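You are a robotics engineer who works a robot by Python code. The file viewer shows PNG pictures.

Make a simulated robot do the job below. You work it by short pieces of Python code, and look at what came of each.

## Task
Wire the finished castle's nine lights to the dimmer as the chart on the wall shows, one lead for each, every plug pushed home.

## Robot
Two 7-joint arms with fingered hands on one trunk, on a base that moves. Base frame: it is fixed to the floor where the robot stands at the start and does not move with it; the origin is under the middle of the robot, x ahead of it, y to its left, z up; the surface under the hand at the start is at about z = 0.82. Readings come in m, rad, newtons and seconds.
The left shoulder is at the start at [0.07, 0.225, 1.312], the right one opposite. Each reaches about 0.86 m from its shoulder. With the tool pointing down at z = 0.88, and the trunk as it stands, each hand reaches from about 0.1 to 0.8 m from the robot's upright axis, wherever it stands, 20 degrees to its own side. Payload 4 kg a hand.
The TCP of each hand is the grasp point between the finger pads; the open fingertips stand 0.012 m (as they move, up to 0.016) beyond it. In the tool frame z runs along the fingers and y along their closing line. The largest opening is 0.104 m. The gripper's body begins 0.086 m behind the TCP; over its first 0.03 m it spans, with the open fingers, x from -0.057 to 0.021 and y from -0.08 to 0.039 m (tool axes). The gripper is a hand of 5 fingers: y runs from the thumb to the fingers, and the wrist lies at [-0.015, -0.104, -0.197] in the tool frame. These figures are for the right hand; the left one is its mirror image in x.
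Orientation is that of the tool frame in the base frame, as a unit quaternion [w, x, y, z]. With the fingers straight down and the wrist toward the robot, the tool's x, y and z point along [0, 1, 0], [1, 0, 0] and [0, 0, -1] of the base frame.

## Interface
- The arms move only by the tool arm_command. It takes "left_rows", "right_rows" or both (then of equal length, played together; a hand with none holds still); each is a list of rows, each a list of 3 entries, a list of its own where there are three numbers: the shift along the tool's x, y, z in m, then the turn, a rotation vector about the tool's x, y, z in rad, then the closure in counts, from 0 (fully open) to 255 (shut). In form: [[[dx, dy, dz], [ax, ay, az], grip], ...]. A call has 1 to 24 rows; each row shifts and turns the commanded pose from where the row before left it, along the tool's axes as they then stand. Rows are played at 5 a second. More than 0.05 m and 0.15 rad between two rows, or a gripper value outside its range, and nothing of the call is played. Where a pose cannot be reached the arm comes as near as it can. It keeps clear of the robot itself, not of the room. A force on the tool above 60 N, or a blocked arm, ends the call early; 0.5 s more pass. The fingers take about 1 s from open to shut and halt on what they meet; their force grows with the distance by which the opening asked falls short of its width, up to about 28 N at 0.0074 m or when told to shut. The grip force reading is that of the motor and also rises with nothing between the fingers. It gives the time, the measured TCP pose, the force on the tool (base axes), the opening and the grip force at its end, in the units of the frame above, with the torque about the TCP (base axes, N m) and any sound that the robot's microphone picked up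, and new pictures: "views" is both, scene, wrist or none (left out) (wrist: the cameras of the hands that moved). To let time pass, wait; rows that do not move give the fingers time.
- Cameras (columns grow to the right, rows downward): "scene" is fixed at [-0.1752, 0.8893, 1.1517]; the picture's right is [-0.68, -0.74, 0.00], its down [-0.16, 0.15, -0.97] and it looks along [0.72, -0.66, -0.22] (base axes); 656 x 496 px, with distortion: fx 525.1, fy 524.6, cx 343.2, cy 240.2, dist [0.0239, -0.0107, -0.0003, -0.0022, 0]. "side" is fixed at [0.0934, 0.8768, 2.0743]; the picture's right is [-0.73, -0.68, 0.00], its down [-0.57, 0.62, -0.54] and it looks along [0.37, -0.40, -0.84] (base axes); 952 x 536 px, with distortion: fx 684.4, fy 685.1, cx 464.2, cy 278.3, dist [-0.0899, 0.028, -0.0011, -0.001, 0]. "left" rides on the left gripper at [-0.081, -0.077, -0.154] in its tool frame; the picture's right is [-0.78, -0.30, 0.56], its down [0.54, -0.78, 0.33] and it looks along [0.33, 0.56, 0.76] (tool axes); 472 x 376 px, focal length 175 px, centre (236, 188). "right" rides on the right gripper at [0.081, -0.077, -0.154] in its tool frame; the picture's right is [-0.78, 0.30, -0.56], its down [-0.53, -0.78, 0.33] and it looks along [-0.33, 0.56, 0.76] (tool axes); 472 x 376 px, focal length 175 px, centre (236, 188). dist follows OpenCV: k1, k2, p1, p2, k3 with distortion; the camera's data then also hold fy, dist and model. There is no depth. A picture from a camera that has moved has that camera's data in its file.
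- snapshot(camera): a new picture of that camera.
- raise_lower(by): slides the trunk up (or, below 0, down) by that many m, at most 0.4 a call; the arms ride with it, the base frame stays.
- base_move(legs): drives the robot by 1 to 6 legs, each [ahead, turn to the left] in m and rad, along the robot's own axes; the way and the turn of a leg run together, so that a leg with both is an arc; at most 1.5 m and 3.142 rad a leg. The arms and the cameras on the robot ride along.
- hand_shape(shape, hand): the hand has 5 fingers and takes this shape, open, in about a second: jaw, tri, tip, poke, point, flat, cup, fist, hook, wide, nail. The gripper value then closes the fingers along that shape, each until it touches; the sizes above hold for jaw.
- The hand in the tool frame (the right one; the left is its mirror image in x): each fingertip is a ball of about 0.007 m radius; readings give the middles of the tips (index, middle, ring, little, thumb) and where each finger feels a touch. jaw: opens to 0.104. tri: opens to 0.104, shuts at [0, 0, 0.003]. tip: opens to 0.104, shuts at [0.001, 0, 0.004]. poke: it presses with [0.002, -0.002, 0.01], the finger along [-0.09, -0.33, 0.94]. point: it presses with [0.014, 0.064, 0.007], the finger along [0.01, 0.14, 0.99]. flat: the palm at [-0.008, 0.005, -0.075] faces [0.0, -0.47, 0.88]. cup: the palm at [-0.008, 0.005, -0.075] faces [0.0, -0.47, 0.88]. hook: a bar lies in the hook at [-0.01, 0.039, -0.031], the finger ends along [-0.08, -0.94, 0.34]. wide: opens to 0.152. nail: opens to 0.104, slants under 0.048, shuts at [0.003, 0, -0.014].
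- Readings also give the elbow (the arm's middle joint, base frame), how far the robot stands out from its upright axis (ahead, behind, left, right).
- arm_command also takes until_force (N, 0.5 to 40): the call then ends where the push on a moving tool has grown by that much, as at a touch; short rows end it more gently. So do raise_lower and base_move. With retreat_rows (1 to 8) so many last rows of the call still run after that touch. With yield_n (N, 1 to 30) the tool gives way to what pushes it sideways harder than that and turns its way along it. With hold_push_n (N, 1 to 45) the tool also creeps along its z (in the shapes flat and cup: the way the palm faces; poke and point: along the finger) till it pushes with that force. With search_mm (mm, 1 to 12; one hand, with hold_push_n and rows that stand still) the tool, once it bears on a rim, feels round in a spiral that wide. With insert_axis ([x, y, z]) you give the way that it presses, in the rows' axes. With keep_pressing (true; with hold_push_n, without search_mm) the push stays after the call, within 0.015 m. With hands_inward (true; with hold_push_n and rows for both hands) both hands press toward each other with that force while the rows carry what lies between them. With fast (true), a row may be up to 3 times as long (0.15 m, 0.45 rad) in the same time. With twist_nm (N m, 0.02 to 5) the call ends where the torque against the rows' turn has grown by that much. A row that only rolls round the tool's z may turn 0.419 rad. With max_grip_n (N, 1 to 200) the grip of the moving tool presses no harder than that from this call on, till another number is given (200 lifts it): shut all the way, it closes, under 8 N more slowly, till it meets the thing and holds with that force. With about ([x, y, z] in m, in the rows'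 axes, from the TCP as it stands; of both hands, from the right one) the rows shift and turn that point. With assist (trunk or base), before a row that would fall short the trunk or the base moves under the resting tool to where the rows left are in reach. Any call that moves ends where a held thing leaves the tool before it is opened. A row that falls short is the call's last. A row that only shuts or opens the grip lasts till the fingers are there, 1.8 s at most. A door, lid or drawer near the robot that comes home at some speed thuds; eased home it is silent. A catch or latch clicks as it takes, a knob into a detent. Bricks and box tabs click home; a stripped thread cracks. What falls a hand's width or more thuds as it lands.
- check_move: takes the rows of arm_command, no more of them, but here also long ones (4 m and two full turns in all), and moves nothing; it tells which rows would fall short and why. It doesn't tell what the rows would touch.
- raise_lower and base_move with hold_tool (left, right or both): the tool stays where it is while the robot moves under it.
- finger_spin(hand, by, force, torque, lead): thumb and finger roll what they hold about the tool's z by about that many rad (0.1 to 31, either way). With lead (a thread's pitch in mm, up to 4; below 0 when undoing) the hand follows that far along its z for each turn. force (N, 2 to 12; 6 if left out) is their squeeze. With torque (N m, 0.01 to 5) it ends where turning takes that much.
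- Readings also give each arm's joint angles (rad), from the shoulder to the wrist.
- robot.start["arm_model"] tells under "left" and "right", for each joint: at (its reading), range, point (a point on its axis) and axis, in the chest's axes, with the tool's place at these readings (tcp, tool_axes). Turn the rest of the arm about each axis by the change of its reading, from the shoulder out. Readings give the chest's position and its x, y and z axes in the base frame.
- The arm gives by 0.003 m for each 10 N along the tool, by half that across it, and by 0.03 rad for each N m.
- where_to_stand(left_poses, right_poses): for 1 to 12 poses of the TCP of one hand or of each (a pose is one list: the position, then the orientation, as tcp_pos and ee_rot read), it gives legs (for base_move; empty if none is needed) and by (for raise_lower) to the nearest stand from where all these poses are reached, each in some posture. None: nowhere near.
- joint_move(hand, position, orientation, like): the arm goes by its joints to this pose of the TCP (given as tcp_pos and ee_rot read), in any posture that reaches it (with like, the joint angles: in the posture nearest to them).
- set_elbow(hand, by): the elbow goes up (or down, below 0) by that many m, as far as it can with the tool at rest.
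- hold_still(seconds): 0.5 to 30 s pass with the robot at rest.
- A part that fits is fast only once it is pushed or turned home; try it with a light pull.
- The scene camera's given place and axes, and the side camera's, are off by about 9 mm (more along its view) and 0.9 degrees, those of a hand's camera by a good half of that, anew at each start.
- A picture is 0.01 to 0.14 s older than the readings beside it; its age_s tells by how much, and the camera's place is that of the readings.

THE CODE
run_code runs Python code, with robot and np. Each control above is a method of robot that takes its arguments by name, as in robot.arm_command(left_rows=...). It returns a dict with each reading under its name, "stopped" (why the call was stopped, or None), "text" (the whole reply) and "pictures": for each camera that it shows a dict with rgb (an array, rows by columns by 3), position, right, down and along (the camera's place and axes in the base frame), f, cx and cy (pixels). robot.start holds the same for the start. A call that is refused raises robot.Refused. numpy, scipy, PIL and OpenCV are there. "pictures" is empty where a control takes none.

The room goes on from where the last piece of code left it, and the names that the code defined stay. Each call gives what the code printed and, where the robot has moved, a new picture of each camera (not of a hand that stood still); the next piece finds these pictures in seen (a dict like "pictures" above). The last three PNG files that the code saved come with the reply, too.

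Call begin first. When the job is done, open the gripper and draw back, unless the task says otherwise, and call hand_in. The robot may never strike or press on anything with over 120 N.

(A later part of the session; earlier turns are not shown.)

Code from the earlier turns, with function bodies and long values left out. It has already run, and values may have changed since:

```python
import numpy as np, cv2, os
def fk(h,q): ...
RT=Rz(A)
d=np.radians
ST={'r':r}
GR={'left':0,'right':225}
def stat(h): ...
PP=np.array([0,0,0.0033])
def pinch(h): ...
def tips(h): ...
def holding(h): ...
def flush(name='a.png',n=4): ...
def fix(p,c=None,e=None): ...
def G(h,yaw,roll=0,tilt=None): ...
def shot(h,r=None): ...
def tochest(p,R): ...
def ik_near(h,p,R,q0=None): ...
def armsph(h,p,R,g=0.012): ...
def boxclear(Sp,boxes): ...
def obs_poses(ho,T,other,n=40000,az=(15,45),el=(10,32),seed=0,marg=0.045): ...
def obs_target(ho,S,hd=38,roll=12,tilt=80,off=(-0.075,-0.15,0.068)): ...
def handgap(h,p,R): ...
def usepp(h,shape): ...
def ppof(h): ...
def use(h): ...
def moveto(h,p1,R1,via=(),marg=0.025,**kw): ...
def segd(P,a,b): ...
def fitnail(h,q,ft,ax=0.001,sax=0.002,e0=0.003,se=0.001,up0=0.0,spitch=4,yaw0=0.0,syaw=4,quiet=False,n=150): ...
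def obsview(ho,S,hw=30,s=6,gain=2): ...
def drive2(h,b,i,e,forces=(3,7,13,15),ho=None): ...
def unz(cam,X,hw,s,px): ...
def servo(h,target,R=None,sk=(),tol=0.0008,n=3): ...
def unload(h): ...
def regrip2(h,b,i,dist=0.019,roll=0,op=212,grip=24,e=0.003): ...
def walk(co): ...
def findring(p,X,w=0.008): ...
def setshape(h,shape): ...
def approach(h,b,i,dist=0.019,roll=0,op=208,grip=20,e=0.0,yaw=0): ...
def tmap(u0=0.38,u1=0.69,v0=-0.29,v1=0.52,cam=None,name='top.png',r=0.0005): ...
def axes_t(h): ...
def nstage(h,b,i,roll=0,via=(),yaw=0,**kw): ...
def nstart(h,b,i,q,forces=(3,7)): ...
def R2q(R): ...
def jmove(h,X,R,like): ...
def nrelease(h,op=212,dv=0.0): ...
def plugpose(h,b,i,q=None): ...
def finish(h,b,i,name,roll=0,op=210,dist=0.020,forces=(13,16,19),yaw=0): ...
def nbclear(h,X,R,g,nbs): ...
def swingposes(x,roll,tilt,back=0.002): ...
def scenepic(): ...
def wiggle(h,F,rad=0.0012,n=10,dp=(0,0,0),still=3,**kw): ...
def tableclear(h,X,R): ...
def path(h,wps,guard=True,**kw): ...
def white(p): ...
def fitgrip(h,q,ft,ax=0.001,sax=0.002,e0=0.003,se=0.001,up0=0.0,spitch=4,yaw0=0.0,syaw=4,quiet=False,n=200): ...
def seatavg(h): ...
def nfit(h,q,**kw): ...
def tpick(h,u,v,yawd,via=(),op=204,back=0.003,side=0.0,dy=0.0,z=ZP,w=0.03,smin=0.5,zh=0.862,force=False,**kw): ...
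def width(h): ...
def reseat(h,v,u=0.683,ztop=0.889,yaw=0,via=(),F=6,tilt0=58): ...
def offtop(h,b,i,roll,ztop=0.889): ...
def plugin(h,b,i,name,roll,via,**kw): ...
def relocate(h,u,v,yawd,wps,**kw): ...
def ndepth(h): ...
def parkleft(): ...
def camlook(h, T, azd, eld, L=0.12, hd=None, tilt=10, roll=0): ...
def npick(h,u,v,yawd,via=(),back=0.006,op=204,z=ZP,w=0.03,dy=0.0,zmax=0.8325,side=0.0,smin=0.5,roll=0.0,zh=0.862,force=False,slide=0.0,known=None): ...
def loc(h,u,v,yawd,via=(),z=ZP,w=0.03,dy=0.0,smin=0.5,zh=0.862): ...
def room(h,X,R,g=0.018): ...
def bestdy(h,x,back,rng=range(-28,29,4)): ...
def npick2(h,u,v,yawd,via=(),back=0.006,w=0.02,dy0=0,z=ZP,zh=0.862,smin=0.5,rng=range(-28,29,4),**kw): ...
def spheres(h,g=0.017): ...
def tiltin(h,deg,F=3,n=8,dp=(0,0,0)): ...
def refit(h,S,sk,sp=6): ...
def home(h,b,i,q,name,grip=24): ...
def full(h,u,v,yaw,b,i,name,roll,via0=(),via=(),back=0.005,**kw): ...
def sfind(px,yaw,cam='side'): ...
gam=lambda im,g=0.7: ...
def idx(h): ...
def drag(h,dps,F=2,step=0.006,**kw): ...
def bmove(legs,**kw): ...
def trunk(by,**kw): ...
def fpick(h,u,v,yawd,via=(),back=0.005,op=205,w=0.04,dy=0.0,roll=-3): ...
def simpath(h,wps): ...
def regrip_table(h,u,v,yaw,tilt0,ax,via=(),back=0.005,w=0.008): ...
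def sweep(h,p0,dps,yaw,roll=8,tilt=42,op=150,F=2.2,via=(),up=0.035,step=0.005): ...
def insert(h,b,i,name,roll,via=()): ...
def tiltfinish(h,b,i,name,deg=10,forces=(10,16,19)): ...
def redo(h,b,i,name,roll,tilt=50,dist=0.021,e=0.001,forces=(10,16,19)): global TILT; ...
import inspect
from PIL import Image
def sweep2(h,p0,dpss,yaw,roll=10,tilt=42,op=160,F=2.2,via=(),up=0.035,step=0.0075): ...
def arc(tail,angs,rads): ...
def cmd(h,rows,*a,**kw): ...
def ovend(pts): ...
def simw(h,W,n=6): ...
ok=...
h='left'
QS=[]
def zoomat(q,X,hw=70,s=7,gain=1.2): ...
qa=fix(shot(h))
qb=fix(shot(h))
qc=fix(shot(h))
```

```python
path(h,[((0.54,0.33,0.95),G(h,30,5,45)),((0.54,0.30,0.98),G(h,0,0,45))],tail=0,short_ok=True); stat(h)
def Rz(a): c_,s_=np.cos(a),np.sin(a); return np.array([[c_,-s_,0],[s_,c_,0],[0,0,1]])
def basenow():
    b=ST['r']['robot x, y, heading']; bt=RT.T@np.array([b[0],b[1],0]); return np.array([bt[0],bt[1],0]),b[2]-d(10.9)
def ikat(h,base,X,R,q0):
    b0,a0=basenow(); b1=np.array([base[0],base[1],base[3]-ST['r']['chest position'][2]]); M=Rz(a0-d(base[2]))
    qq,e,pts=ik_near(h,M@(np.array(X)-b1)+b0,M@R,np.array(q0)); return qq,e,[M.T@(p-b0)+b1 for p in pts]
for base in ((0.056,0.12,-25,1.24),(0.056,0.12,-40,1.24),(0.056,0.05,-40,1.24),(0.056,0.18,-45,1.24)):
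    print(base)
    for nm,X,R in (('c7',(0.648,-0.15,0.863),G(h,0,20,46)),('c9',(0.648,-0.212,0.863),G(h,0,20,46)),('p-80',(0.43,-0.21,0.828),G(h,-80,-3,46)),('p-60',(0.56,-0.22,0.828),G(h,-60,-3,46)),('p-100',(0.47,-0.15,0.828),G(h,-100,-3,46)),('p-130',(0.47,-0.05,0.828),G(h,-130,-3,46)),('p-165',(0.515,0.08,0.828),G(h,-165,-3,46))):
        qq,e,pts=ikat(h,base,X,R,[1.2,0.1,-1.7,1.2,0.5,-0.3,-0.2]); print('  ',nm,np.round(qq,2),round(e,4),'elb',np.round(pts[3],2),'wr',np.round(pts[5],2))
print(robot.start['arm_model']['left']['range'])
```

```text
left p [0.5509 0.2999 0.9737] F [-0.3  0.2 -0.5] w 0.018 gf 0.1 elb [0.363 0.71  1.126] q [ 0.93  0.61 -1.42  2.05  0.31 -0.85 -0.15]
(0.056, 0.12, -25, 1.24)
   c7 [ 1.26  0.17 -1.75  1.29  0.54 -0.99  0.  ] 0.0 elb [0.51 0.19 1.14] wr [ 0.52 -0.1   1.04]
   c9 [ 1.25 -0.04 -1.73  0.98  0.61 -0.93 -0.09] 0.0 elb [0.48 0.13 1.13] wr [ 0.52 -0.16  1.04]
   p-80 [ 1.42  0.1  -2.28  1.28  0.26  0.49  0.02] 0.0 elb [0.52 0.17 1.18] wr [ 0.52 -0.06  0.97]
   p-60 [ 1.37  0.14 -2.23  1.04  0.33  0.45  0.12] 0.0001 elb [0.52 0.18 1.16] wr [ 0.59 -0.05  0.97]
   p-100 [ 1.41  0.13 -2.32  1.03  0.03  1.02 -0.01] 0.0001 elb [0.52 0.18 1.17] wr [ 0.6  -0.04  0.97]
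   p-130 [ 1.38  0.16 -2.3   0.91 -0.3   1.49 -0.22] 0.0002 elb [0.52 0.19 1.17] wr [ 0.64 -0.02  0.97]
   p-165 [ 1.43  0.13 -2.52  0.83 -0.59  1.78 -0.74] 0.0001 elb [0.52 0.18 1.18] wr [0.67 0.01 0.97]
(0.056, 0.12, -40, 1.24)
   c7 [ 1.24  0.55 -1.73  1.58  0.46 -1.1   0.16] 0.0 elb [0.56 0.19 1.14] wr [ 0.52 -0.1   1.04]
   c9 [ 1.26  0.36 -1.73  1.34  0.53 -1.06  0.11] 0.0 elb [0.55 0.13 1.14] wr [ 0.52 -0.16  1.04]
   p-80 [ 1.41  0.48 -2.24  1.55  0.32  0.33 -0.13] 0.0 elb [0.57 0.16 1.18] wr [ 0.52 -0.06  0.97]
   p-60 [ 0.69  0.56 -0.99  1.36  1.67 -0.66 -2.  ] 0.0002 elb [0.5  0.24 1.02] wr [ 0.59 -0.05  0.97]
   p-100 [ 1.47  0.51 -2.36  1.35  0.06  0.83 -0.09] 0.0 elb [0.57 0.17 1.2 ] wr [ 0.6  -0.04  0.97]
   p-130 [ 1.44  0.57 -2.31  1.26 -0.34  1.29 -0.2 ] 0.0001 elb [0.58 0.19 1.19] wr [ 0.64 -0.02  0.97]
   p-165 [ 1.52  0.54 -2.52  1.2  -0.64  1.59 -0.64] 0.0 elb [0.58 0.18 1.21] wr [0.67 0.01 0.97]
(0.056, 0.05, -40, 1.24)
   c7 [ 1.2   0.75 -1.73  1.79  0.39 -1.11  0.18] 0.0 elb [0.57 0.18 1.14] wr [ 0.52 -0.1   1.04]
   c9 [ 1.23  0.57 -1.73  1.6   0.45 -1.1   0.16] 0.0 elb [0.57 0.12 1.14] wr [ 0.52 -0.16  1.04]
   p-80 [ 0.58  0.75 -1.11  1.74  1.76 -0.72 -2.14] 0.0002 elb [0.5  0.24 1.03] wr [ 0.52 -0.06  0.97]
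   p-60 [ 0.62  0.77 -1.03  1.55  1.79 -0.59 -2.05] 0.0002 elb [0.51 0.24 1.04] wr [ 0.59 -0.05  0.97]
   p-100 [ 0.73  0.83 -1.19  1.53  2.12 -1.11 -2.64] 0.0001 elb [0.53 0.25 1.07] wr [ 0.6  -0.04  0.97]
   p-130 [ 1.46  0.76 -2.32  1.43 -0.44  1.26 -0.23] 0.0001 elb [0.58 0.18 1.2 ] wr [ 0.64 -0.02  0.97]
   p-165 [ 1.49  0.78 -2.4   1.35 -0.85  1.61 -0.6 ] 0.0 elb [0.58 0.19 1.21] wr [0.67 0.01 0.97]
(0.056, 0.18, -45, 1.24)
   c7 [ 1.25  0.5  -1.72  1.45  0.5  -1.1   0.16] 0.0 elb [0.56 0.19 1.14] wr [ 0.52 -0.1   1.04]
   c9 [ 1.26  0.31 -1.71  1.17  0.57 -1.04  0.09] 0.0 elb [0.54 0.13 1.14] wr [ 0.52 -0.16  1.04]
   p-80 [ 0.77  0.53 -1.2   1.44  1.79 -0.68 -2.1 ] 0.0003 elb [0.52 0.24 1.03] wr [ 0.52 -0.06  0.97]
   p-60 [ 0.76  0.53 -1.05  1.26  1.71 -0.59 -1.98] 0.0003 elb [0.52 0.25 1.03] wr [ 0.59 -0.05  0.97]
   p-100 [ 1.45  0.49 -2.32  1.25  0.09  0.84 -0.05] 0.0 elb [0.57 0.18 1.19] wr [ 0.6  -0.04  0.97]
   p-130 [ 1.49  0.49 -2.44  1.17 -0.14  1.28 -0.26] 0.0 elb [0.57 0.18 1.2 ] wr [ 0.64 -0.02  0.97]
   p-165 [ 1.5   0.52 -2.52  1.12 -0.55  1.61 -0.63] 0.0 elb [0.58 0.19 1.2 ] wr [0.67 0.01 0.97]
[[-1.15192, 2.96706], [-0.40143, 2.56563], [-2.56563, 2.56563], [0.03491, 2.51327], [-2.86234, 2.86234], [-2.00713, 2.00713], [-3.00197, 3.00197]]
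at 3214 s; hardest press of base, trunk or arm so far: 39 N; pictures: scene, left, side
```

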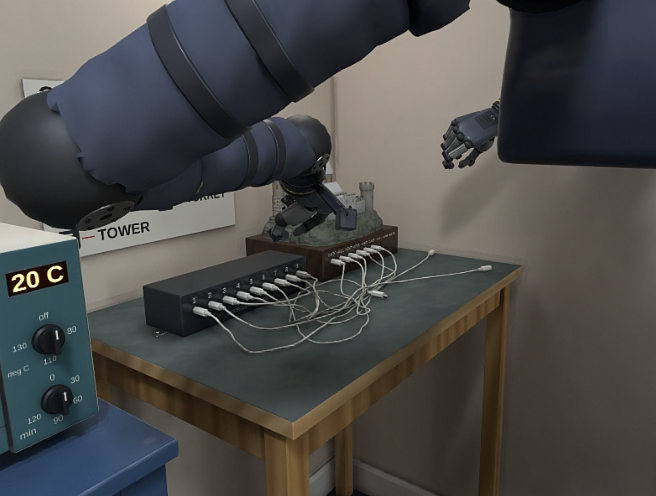

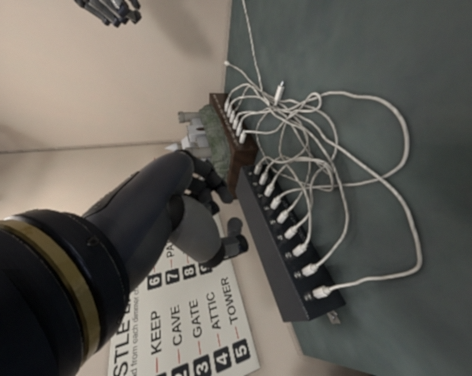

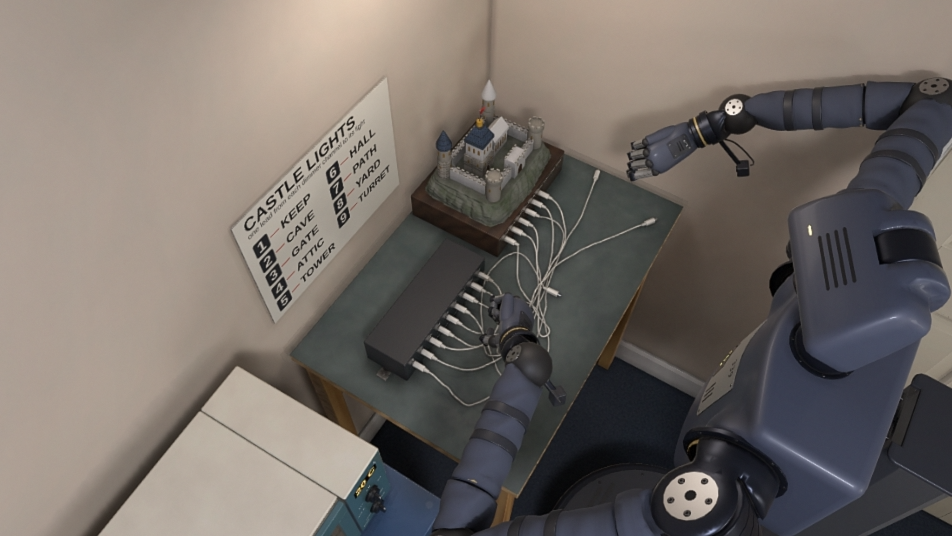

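```python
bmove([[-0.30,0]]); 
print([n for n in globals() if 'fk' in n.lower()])
b0,a0=basenow()
for tl in (0,20):
    X=b0+Rz(a0)@np.array([0.20,-0.30,0.0]); X[2]=ST['r']['chest position'][2]-0.80
    qq,e,pts=ik_near('right',X,G('right',0,0,tl),np.array([0.1,0.15,0,0.6,0,0,0])); print(tl,X,np.round(qq,2),e,[np.round(Rz(-a0)@(p-b0),2) for p in pts])
stat('right'); stat('left')
```

```text
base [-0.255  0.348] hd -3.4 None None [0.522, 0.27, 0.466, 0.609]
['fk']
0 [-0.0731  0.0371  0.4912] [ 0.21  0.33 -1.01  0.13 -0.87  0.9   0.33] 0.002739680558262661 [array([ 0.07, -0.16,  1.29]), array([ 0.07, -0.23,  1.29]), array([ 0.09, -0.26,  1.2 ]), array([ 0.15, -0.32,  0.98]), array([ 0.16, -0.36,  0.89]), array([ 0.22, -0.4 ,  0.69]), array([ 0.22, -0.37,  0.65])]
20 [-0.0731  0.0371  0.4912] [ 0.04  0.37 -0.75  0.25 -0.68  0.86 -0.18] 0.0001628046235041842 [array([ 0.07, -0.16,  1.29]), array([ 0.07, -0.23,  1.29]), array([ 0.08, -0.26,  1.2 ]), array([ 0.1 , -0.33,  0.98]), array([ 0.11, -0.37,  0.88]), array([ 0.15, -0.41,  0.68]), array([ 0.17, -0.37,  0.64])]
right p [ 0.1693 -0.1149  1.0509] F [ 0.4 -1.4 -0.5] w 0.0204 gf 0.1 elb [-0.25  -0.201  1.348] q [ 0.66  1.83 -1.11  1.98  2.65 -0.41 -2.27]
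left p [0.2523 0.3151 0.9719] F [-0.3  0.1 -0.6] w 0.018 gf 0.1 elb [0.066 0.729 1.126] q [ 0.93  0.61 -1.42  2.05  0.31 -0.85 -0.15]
at 3221 s; hardest press of base, trunk or arm so far: 39 N; pictures: scene, right, left, side
```

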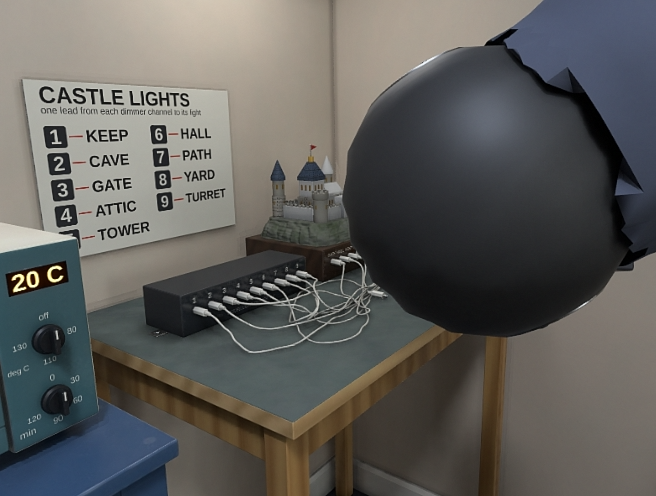

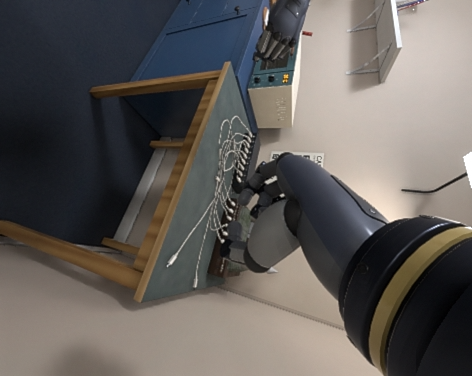

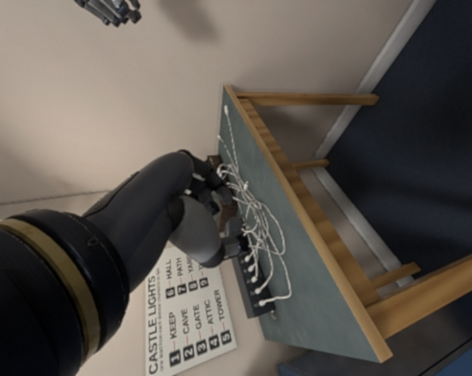

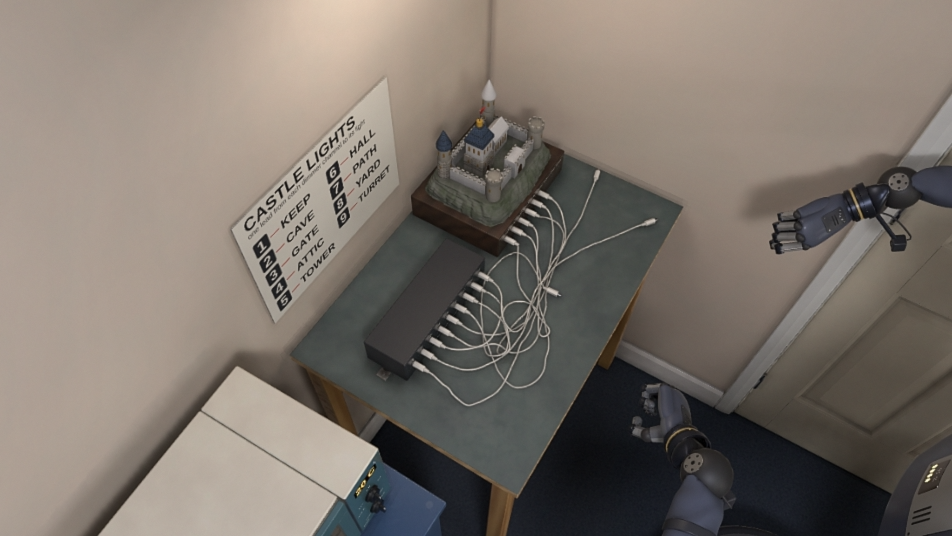

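```python
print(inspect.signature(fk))
for qt in ([-0.15,0.2,0,0.6,0,0,0],[-0.15,0.2,0,0.6,0.8,0,0],[-0.15,0.2,0,0.6,1.5,0,-1.0]):
    o=fk('right',np.array(qt)); print([np.round(Rz(-a0)@(p-b0),2) for p in o[-1]] if isinstance(o[-1],list) else o); print(o[0],o[1])
```

```text
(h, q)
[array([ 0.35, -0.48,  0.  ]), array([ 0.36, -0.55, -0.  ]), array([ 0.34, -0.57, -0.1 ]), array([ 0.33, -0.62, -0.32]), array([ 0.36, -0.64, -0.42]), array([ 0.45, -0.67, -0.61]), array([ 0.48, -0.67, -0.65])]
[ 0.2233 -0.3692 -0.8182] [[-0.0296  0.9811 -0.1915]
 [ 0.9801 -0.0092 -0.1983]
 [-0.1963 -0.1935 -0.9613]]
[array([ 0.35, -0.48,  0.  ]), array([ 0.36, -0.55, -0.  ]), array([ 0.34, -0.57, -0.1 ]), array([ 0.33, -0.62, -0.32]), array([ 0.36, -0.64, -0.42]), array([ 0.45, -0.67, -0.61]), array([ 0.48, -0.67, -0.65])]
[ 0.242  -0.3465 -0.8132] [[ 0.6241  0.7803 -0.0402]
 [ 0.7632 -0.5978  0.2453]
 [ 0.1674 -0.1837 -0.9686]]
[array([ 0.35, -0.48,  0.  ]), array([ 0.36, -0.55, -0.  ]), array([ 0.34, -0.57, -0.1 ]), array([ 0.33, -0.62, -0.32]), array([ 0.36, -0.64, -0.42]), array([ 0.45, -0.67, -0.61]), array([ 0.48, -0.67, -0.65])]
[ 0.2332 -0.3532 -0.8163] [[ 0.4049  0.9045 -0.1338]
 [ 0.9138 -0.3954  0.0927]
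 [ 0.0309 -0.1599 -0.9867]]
at 3221 s; hardest press of base, trunk or arm so far: 39 N; pictures: none, as the robot has not moved
```

```python
qt=np.array([-0.42,0.14,0,0.65,0,0,0]); o=fk('right',qt); print(o[0])
r=ST['r']; CA=np.array(r['chest axes']); print(CA)
b0,a0=basenow(); cp=RT.T@np.array(r['chest position']); X=cp+Rz(a0)@o[0]; R=Rz(a0)@o[1]
use('right'); jmove('right',X+R@PP,R,qt.tolist()); print(ST['r']['stands out'],[k for k in ST['r'] if 'leant' in k])
```

```text
[ 0.0231 -0.32   -0.8335]
[[ 0.9914  0.131  -0.002 ]
 [-0.131   0.9914  0.0001]
 [ 0.002   0.0001  1.    ]]
None
right p [-0.2477  0.0255  0.4576] F [-0.  -0.1  0.2] w 0.0204 gf 0.0 elb [-0.317  0.076  0.982] q [-0.43  0.14  0.01  0.67  0.27 -0.01 -0.28]
[0.52, 0.27, 0.466, 0.37] []
at 3231 s; hardest press of base, trunk or arm so far: 39 N; pictures: scene, right, side
```

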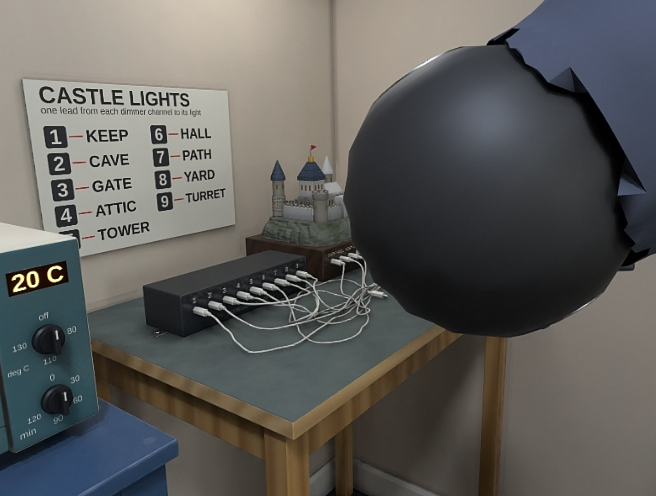

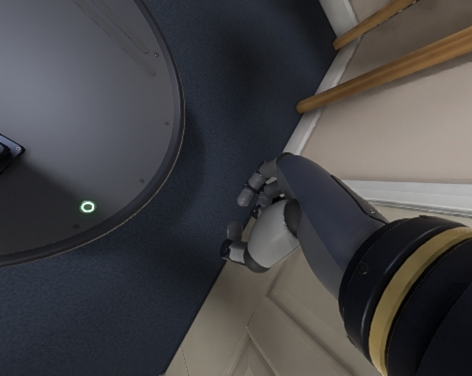

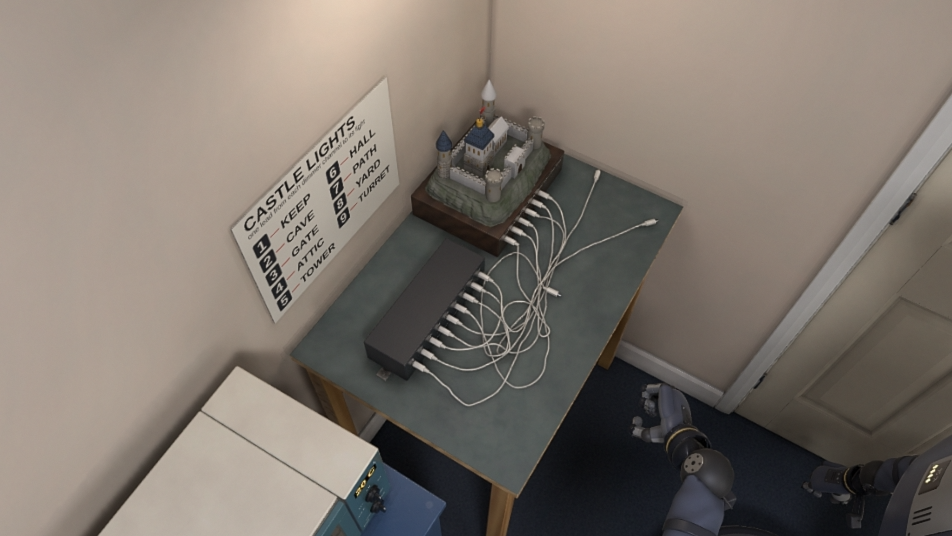

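```python
b0,a0=basenow(); tg=np.array([0.052,0.15,0]); dv=tg-b0; a1=np.arctan2(dv[1],dv[0])
bmove([[0,float(a1-a0)],[float(np.linalg.norm(dv)),0],[0,float(d(-36)-a1)]]); trunk(1.25-ST['r']['chest position'][2]); stat('left'); stat('right')
h='left'; use(h); TILT=d(46)
x,s=sfind((650,222),-95); x2,s2=sfind((597,176),-75)
tmap(0.34,0.69,-0.32,0.40,r=0.0005)
```

```text
base [0.061 0.141] hd -36.3 None None [0.52, 0.27, 0.467, 0.37]
chest z 1.2522 None None
left p [ 0.4684 -0.1586  0.9321] F [-0.4  0.3  0.2] w 0.018 gf 0.1 elb [0.535 0.286 1.083] q [ 0.92  0.61 -1.42  2.04  0.31 -0.84 -0.16]
right p [-0.1085 -0.1333  0.4185] F [ 0.1  0.3 -0.3] w 0.0204 gf 0.0 elb [-0.137 -0.051  0.943] q [-0.41  0.14  0.01  0.65  0.25  0.   -0.25]
side fit [ 0.4086 -0.2056] -116 0.73
side fit [ 0.5816 -0.2704] -77 0.86
at 3245 s; hardest press of base, trunk or arm so far: 39 N; pictures: scene, right, left, side, top.png
```

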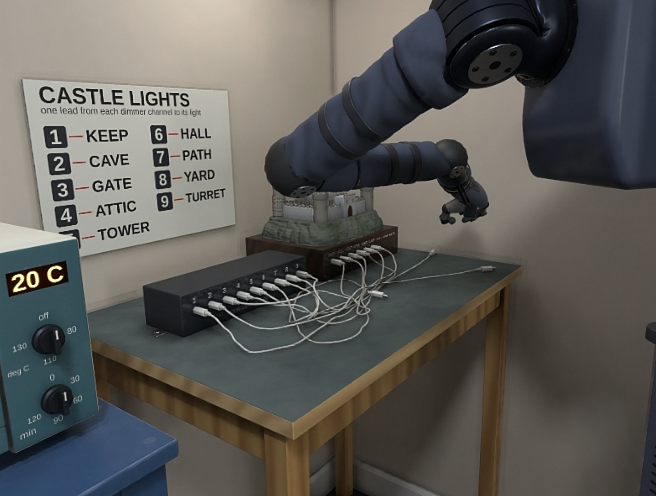

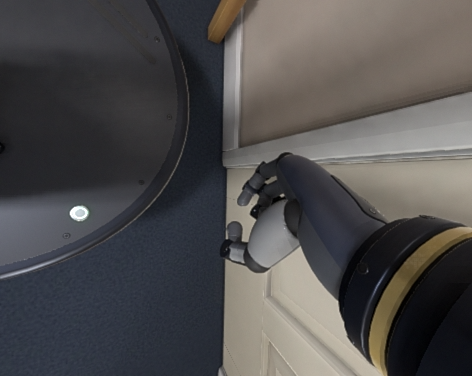

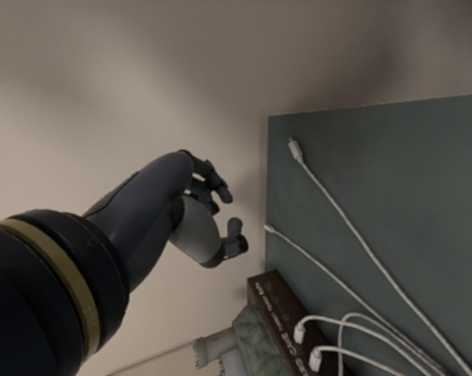

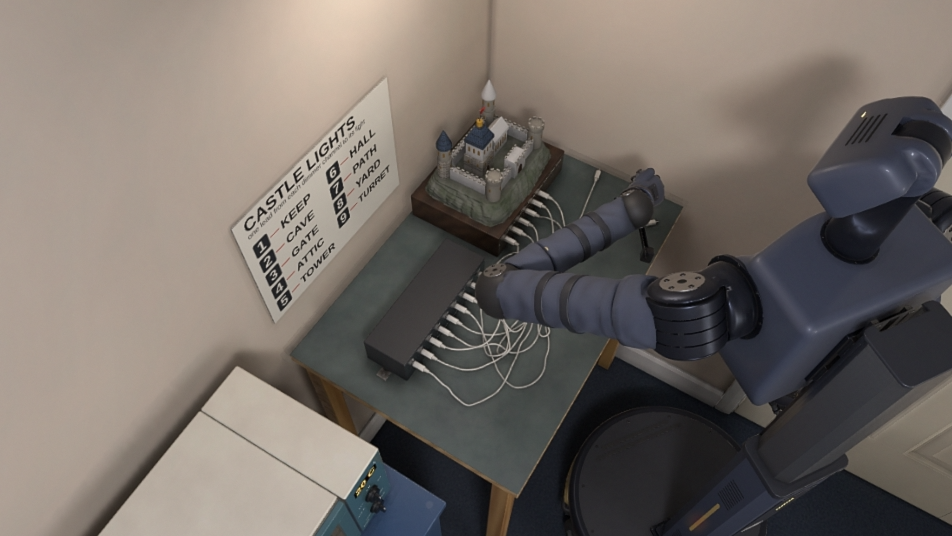

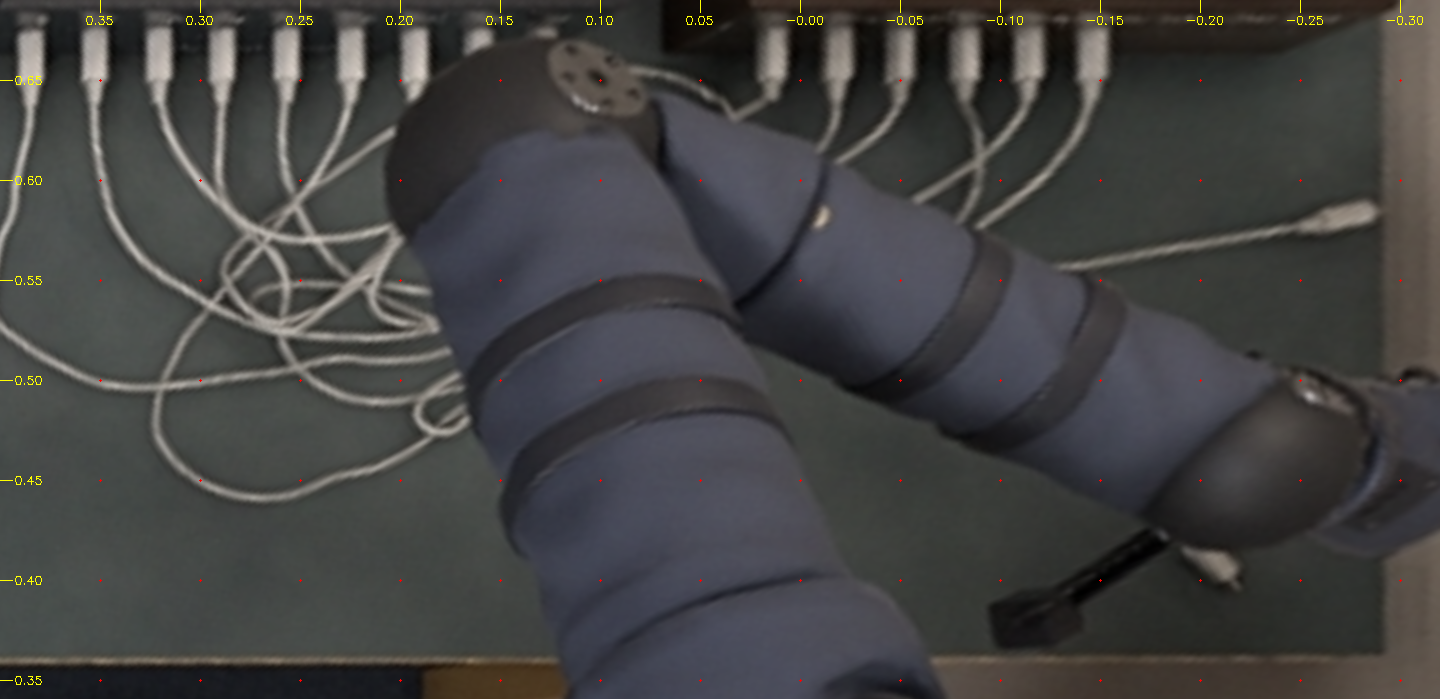

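```python
r=robot.set_elbow(hand='left',by=0.09); ST['r']=r; stat(h)
simw(h,[((0.43,-0.19,0.89),G(h,-70,0)),((0.41,-0.205,0.862),G(h,-110,0)),((0.41,-0.205,0.828),G(h,-110,-3)),((0.46,-0.19,0.88),G(h,-60,0)),((0.56,-0.16,0.89),G(h,-10,15)),((0.648,-0.15,0.863),G(h,0,20))])
```

```text
left p [ 0.4691 -0.1593  0.9318] F [-0.3 -0.4  0. ] w 0.018 gf 0.1 elb [0.571 0.251 1.177] q [ 1.34  0.59 -1.88  2.05  0.18 -0.76  0.33]
0 [ 1.5   0.46 -2.16  1.75  0.18  0.03  0.13] 0.0 elb [0.57 0.21 1.22] wr [ 0.48 -0.03  1.04] oven 0.39
1 [ 1.49  0.17 -2.3   1.18 -0.01  0.9   0.03] 0.0 elb [0.54 0.12 1.21] wr [ 0.55 -0.12  1.01] oven 0.44
2 [ 1.38  0.13 -2.29  1.02  0.    0.99  0.  ] 0.0 elb [0.52 0.11 1.17] wr [ 0.56 -0.12  0.97] oven 0.48
3 [ 1.41  0.51 -2.08  1.74  0.18 -0.11  0.14] 0.0 elb [0.57 0.23 1.19] wr [ 0.48 -0.02  1.03] oven 0.41
4 [ 1.42  0.37 -1.98  1.73  0.43 -1.05  0.39] 0.0 elb [0.56 0.18 1.19] wr [ 0.44 -0.08  1.06] oven 0.41
5 [ 1.4   0.33 -1.99  1.42  0.58 -0.98  0.29] 0.0 elb [0.55 0.17 1.19] wr [ 0.52 -0.1   1.04] oven 0.45
at 3252 s; hardest press of base, trunk or arm so far: 39 N; pictures: scene, side
```

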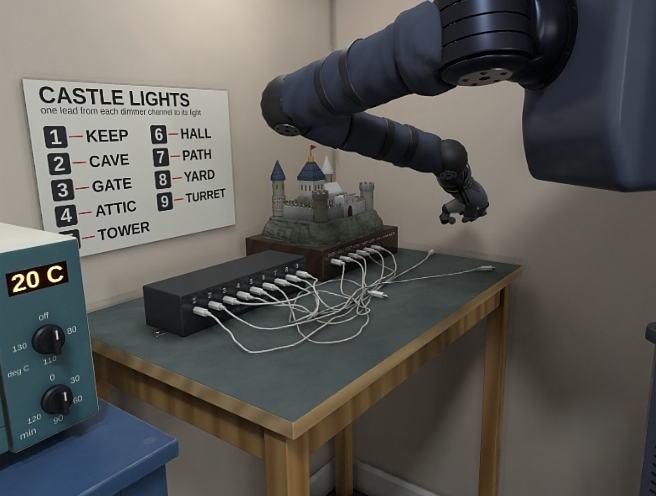

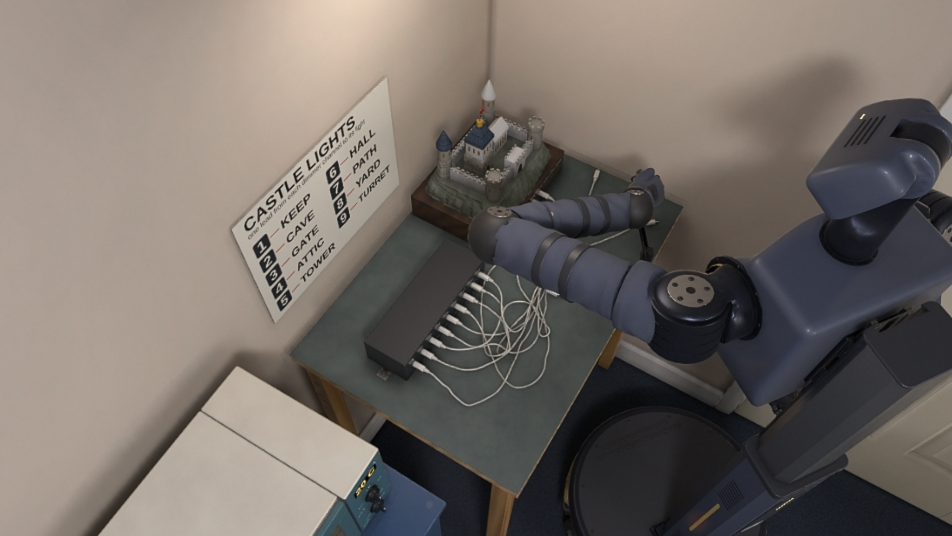

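```python
GR[h]=205; TILT=d(46)
ok=npick2(h,0.409,-0.206,-116,via=[((0.43,-0.19,0.89),G(h,-70,0))],back=0.006,roll=-3,op=205,w=0.025,dy0=4,rng=range(4,5))
print(ok,width(h)); stat(h)
if ok and width(h)>0.005:
    path(h,[((0.46,-0.19,0.875),G(h,-60,0),0.025),((0.56,-0.16,0.885),G(h,-10,15),0.025)],tail=0); tips(h); stat(h)
    if holding(h): print(insert(h,'C',7,'F1',20))
stat(h); flush()
```

```text
t 3259.2 at [ 0.4116 -0.2058] -139.9 0.79
t 3261.9 at [ 0.4107 -0.2056] -140.8 0.81
  dy 4 room 62.5
  !! left hand out of reach, approached as far as the arm can: row 2 (row 2: the arm is stretched; short by 0.003 m and 0.07 rad)
left p [ 0.4068 -0.2088  0.8317] F [ 0.1  0.1 -0.3] w 0.0197 gf 0.1 elb [0.413 0.028 1.113] q [ 1.15 -0.27 -2.09  0.13 -0.47  1.76 -0.12]
Traceback (most recent call last):
  File "code136", line 10, in path
    return _path0(h,wps,**kw)
  File "code40", line 17, in path
    r=cmd(h,rows[i:i+24],**k2)
  File "code255", line 8, in cmd
    r=_cmd1(h,rows,*a,**kw)
  File "code129", line 6, in cmd
    if not short_ok: stat(h); raise Halt('fell short')
                              ^^^^^^^^^^^^^^^^^^^^^^^^
Halt: fell short
at 3264 s; hardest press of base, trunk or arm so far: 39 N; pictures: scene, left, side
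```

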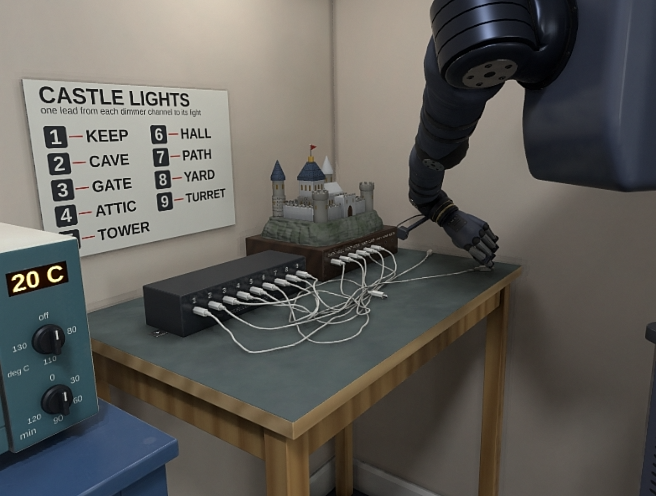

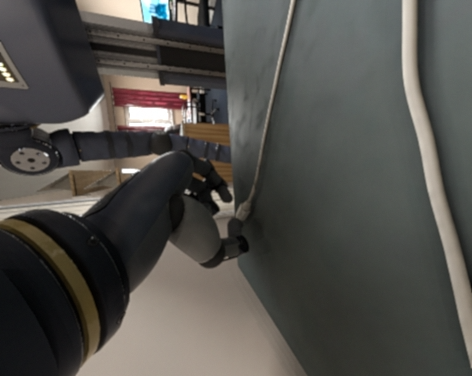

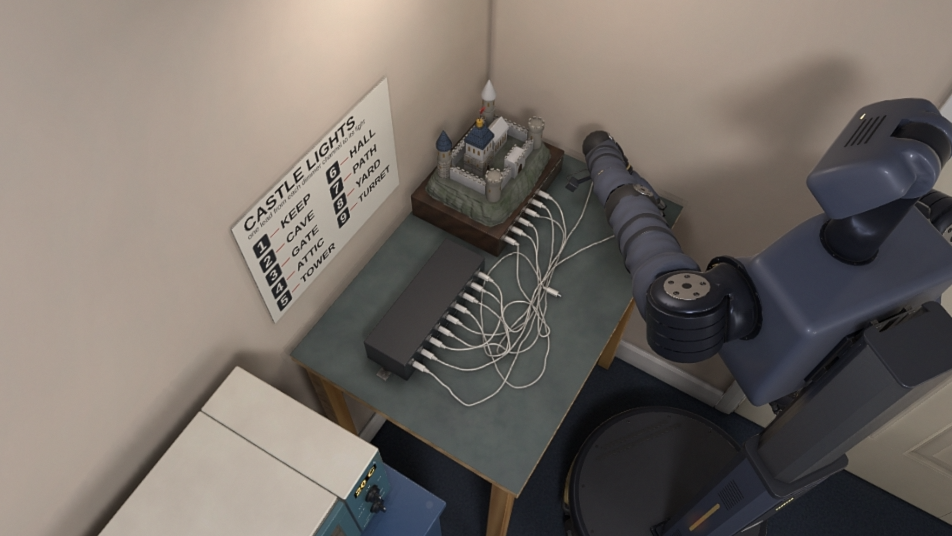

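```python
X=pinch(h); path(h,[(X+[0,0.005,0.03],G(h,-128,0),0.015),(X+[0,0.01,0.125],G(h,-120,0))],tail=0,short_ok=True)
trunk(-0.085); stat(h)
ok=npick2(h,0.411,-0.206,-141,back=0.006,roll=-3,op=205,w=0.02,dy0=12,rng=range(12,13))
print(ok,width(h)); stat(h)
if ok and width(h)>0.005:
    path(h,[((0.46,-0.19,0.875),G(h,-70,0),0.025),((0.56,-0.16,0.885),G(h,-10,15),0.025)],tail=0); tips(h); stat(h)
    if holding(h): print(insert(h,'C',7,'F1',20))
stat(h); flush()
```

```text
chest z 1.1651 None None
left p [ 0.4089 -0.2017  0.8747] F [0.4 0.2 0.1] w 0.0197 gf 0.0 elb [0.555 0.153 1.129] q [ 1.47  0.29 -1.86  1.24 -0.51  1.17  0.38]
t 3274.5 at [ 0.4185 -0.2073] -142.2 0.79
t 3276.0 at [ 0.4164 -0.2079] -142.9 0.8
  dy 12 room 58.2
STOPPED left stopped in row 5 (left hand): the force on the tool changed by as much as was asked; the commanded pose now lies on the row's line, as far along as the tool got
  touch [ 0.4212 -0.205   0.8292]
  tips [-0.0032  0.0178 -0.0131 -0.0019 -0.0183 -0.0148] w 0.0201 gf 0.1 touch [None, None, None, None, [-0.0083, -0.013, -0.0086]] F [0.8 0.9 3.7]
  tips [-0.005   0.0078 -0.0134 -0.0026 -0.0122 -0.0155] w 0.0057 gf 5.8 touch [[-0.0058, 0.0029, -0.0116], None, None, None, [-0.0023, -0.0083, -0.015]] F [-1.1 -0.2  3.2]
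  z 0.8283 depth 0.0011500000000000008
  tips [-0.0043  0.0082 -0.0125 -0.0032 -0.0117 -0.015 ] w 0.0039 gf 5.4 touch [[-0.0025, 0.0028, -0.0133], None, None, None, [-0.0019, -0.008, -0.0153]] F [-0.1  0.4  0.4]
True 0.0039
left p [ 0.4136 -0.2123  0.8311] F [-0.1  0.4  0.4] w 0.0039 gf 5.4 elb [0.513 0.096 1.087] q [ 1.34  0.07 -1.86  0.79 -0.52  1.51  0.17]
left p [ 0.4136 -0.2123  0.8311] F [-0.1  0.4  0.4] w 0.0039 gf 5.4 elb [0.513 0.096 1.087] q [ 1.34  0.07 -1.86  0.79 -0.52  1.51  0.17]
at 3285 s; hardest press of base, trunk or arm so far: 39 N; pictures: scene, right, left, side, a.png
```

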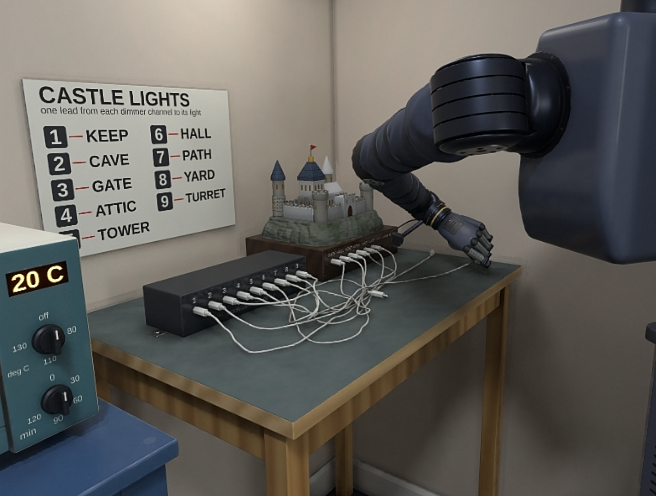

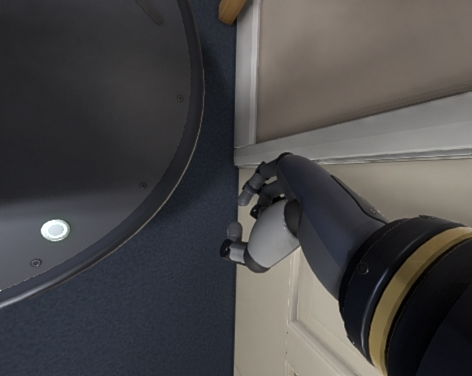

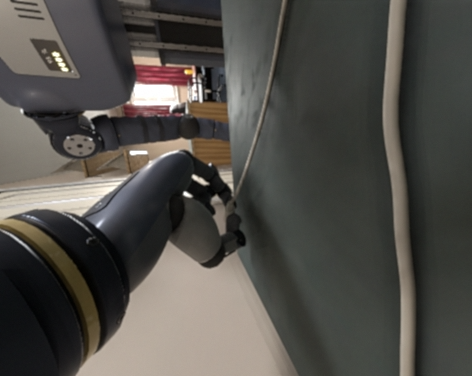

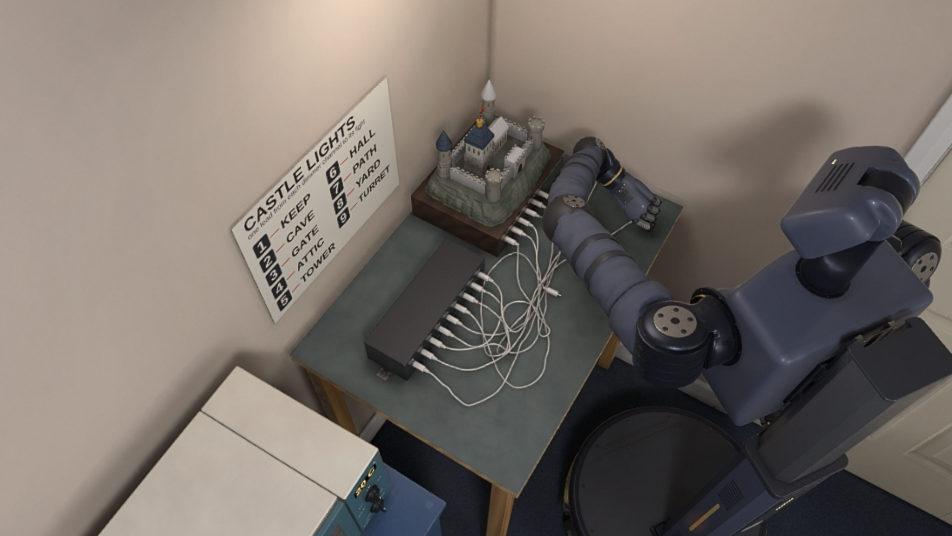

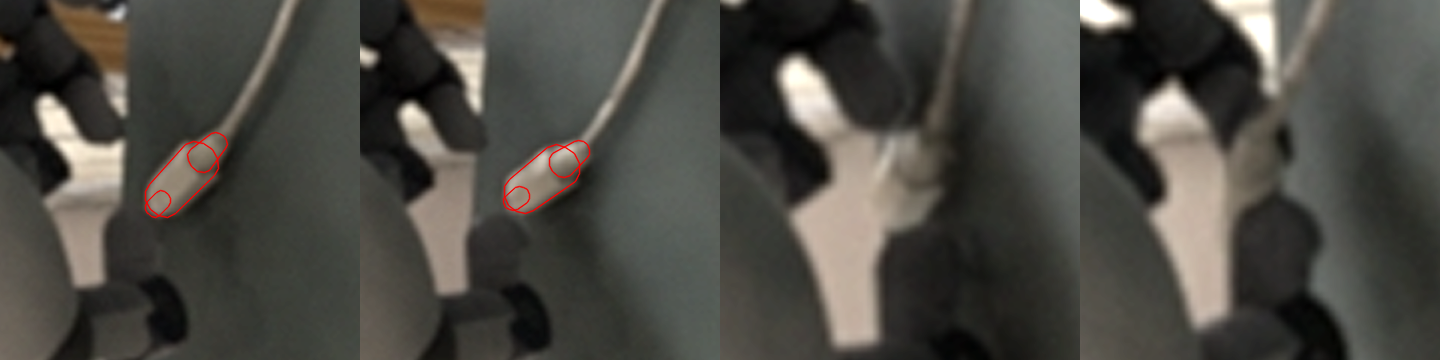

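```python
ok=regrip_table(h,0.475,-0.19,-85,46,0.006,via=[((0.445,-0.20,0.842),G(h,-110,-3),0.012)],back=0.006,w=0.015)
print(ok,width(h)); stat(h)
if ok and width(h)>0.005:
    path(h,[((0.50,-0.185,0.872),G(h,-55,0),0.025),((0.57,-0.16,0.885),G(h,-10,15),0.025)],tail=0); tips(h); stat(h)
    if holding(h): print(insert(h,'C',7,'F1',20))
stat(h); flush()
```

```text
tips [-0.0043  0.0082 -0.0125 -0.003  -0.0116 -0.0147] w 0.0039 gf 6.0 touch [[-0.0028, 0.0026, -0.0139], None, None, None, [-0.0023, -0.0088, -0.0148]] F [ 0.3  0.5 -0.3]
  set down [ 0.4722 -0.1907  0.8302]
  at [ 0.4549 -0.2201] -114.6794585441059 0.5815905832583518
STOPPED left stopped in row 6 (left hand): the force on the tool changed by as much as was asked; the commanded pose now lies on the row's line, as far along as the tool got
  touch [ 0.4579 -0.2153  0.8282]
  tips [-0.0024  0.0161 -0.0139 -0.0015 -0.0174 -0.0151] w 0.0205 gf 0.1 touch [None, None, None, None, [-0.0081, -0.0136, -0.0077]] F [ 0.4 -0.6  3.1]
  tips [-0.0041  0.01   -0.0143 -0.0013 -0.0128 -0.015 ] w 0.0075 gf 5.6 touch [[-0.0042, 0.0053, -0.01], None, None, None, [-0.003, -0.0068, -0.0125]] F [-0.1  0.1  4.2]
  z 0.8280 depth 0.0033999999999999994
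  tips [-0.003   0.0094 -0.0135 -0.0013 -0.0128 -0.015 ] w 0.0065 gf 5.2 touch [[-0.0015, 0.0041, -0.0104], None, None, None, [-0.002, -0.0071, -0.0114]] F [ 0.1  0.3 -0.3]
True 0.0065
left p [ 0.4517 -0.2267  0.8308] F [ 0.1  0.3 -0.3] w 0.0065 gf 5.2 elb [0.529 0.125 1.08 ] q [ 1.33  0.18 -1.79  0.87 -0.52  1.31  0.3 ]
  tips [-0.003   0.0094 -0.0135 -0.0013 -0.0128 -0.015 ] w 0.0061 gf 5.4 touch [[-0.0015, 0.004, -0.0097], None, None, None, [-0.0015, -0.0067, -0.0109]] F [ 0.1 -0.8  0.3]
left p [ 0.582 -0.158  0.879] F [ 0.1 -0.8  0.3] w 0.0061 gf 5.4 elb [0.509 0.119 1.288] q [ 2.    0.1  -2.52  1.79  0.65 -0.72  0.87]
  tips [-0.003   0.0094 -0.0135 -0.0013 -0.0128 -0.015 ] w 0.006 gf 6.0 touch [[-0.002, 0.0042, -0.0103], None, None, None, [-0.0021, -0.007, -0.0102]] F [-0.8  0.9 -0.9]
no rings
  nailfit: ax 3.2 e 2.7 yaw -1.7 noseup 7.1 score 22.2
t 3313.5 tip-sock [-10.3  -0.7   3.4]
no rings
  nailfit: ax 3.4 e 2.4 yaw -1.1 noseup 6.7 score 22.7
t 3315.6 tip-sock [-4.9  0.4 -0.7] axis [ 1.    -0.008 -0.008]
  tips [-0.0044  0.0088 -0.0131 -0.0013 -0.0128 -0.015 ] w 0.006 gf 5.4 touch [[-0.0014, 0.004, -0.0087], None, None, None, [-0.0012, -0.0066, -0.0114]] F [ 1.  -0.2 -0.2]
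  clear at home (-0.0009, 'castle', 6)
TOO STEEP
False
left p [ 0.6423 -0.1478  0.8532] F [ 1.  -0.2 -0.2] w 0.006 gf 5.4 elb [0.545 0.149 1.226] q [ 1.81  0.24 -2.33  1.52  1.04 -0.76  0.36]
at 3316 s; hardest press of base, trunk or arm so far: 39 N; pictures: scene, left, side, a.png
```

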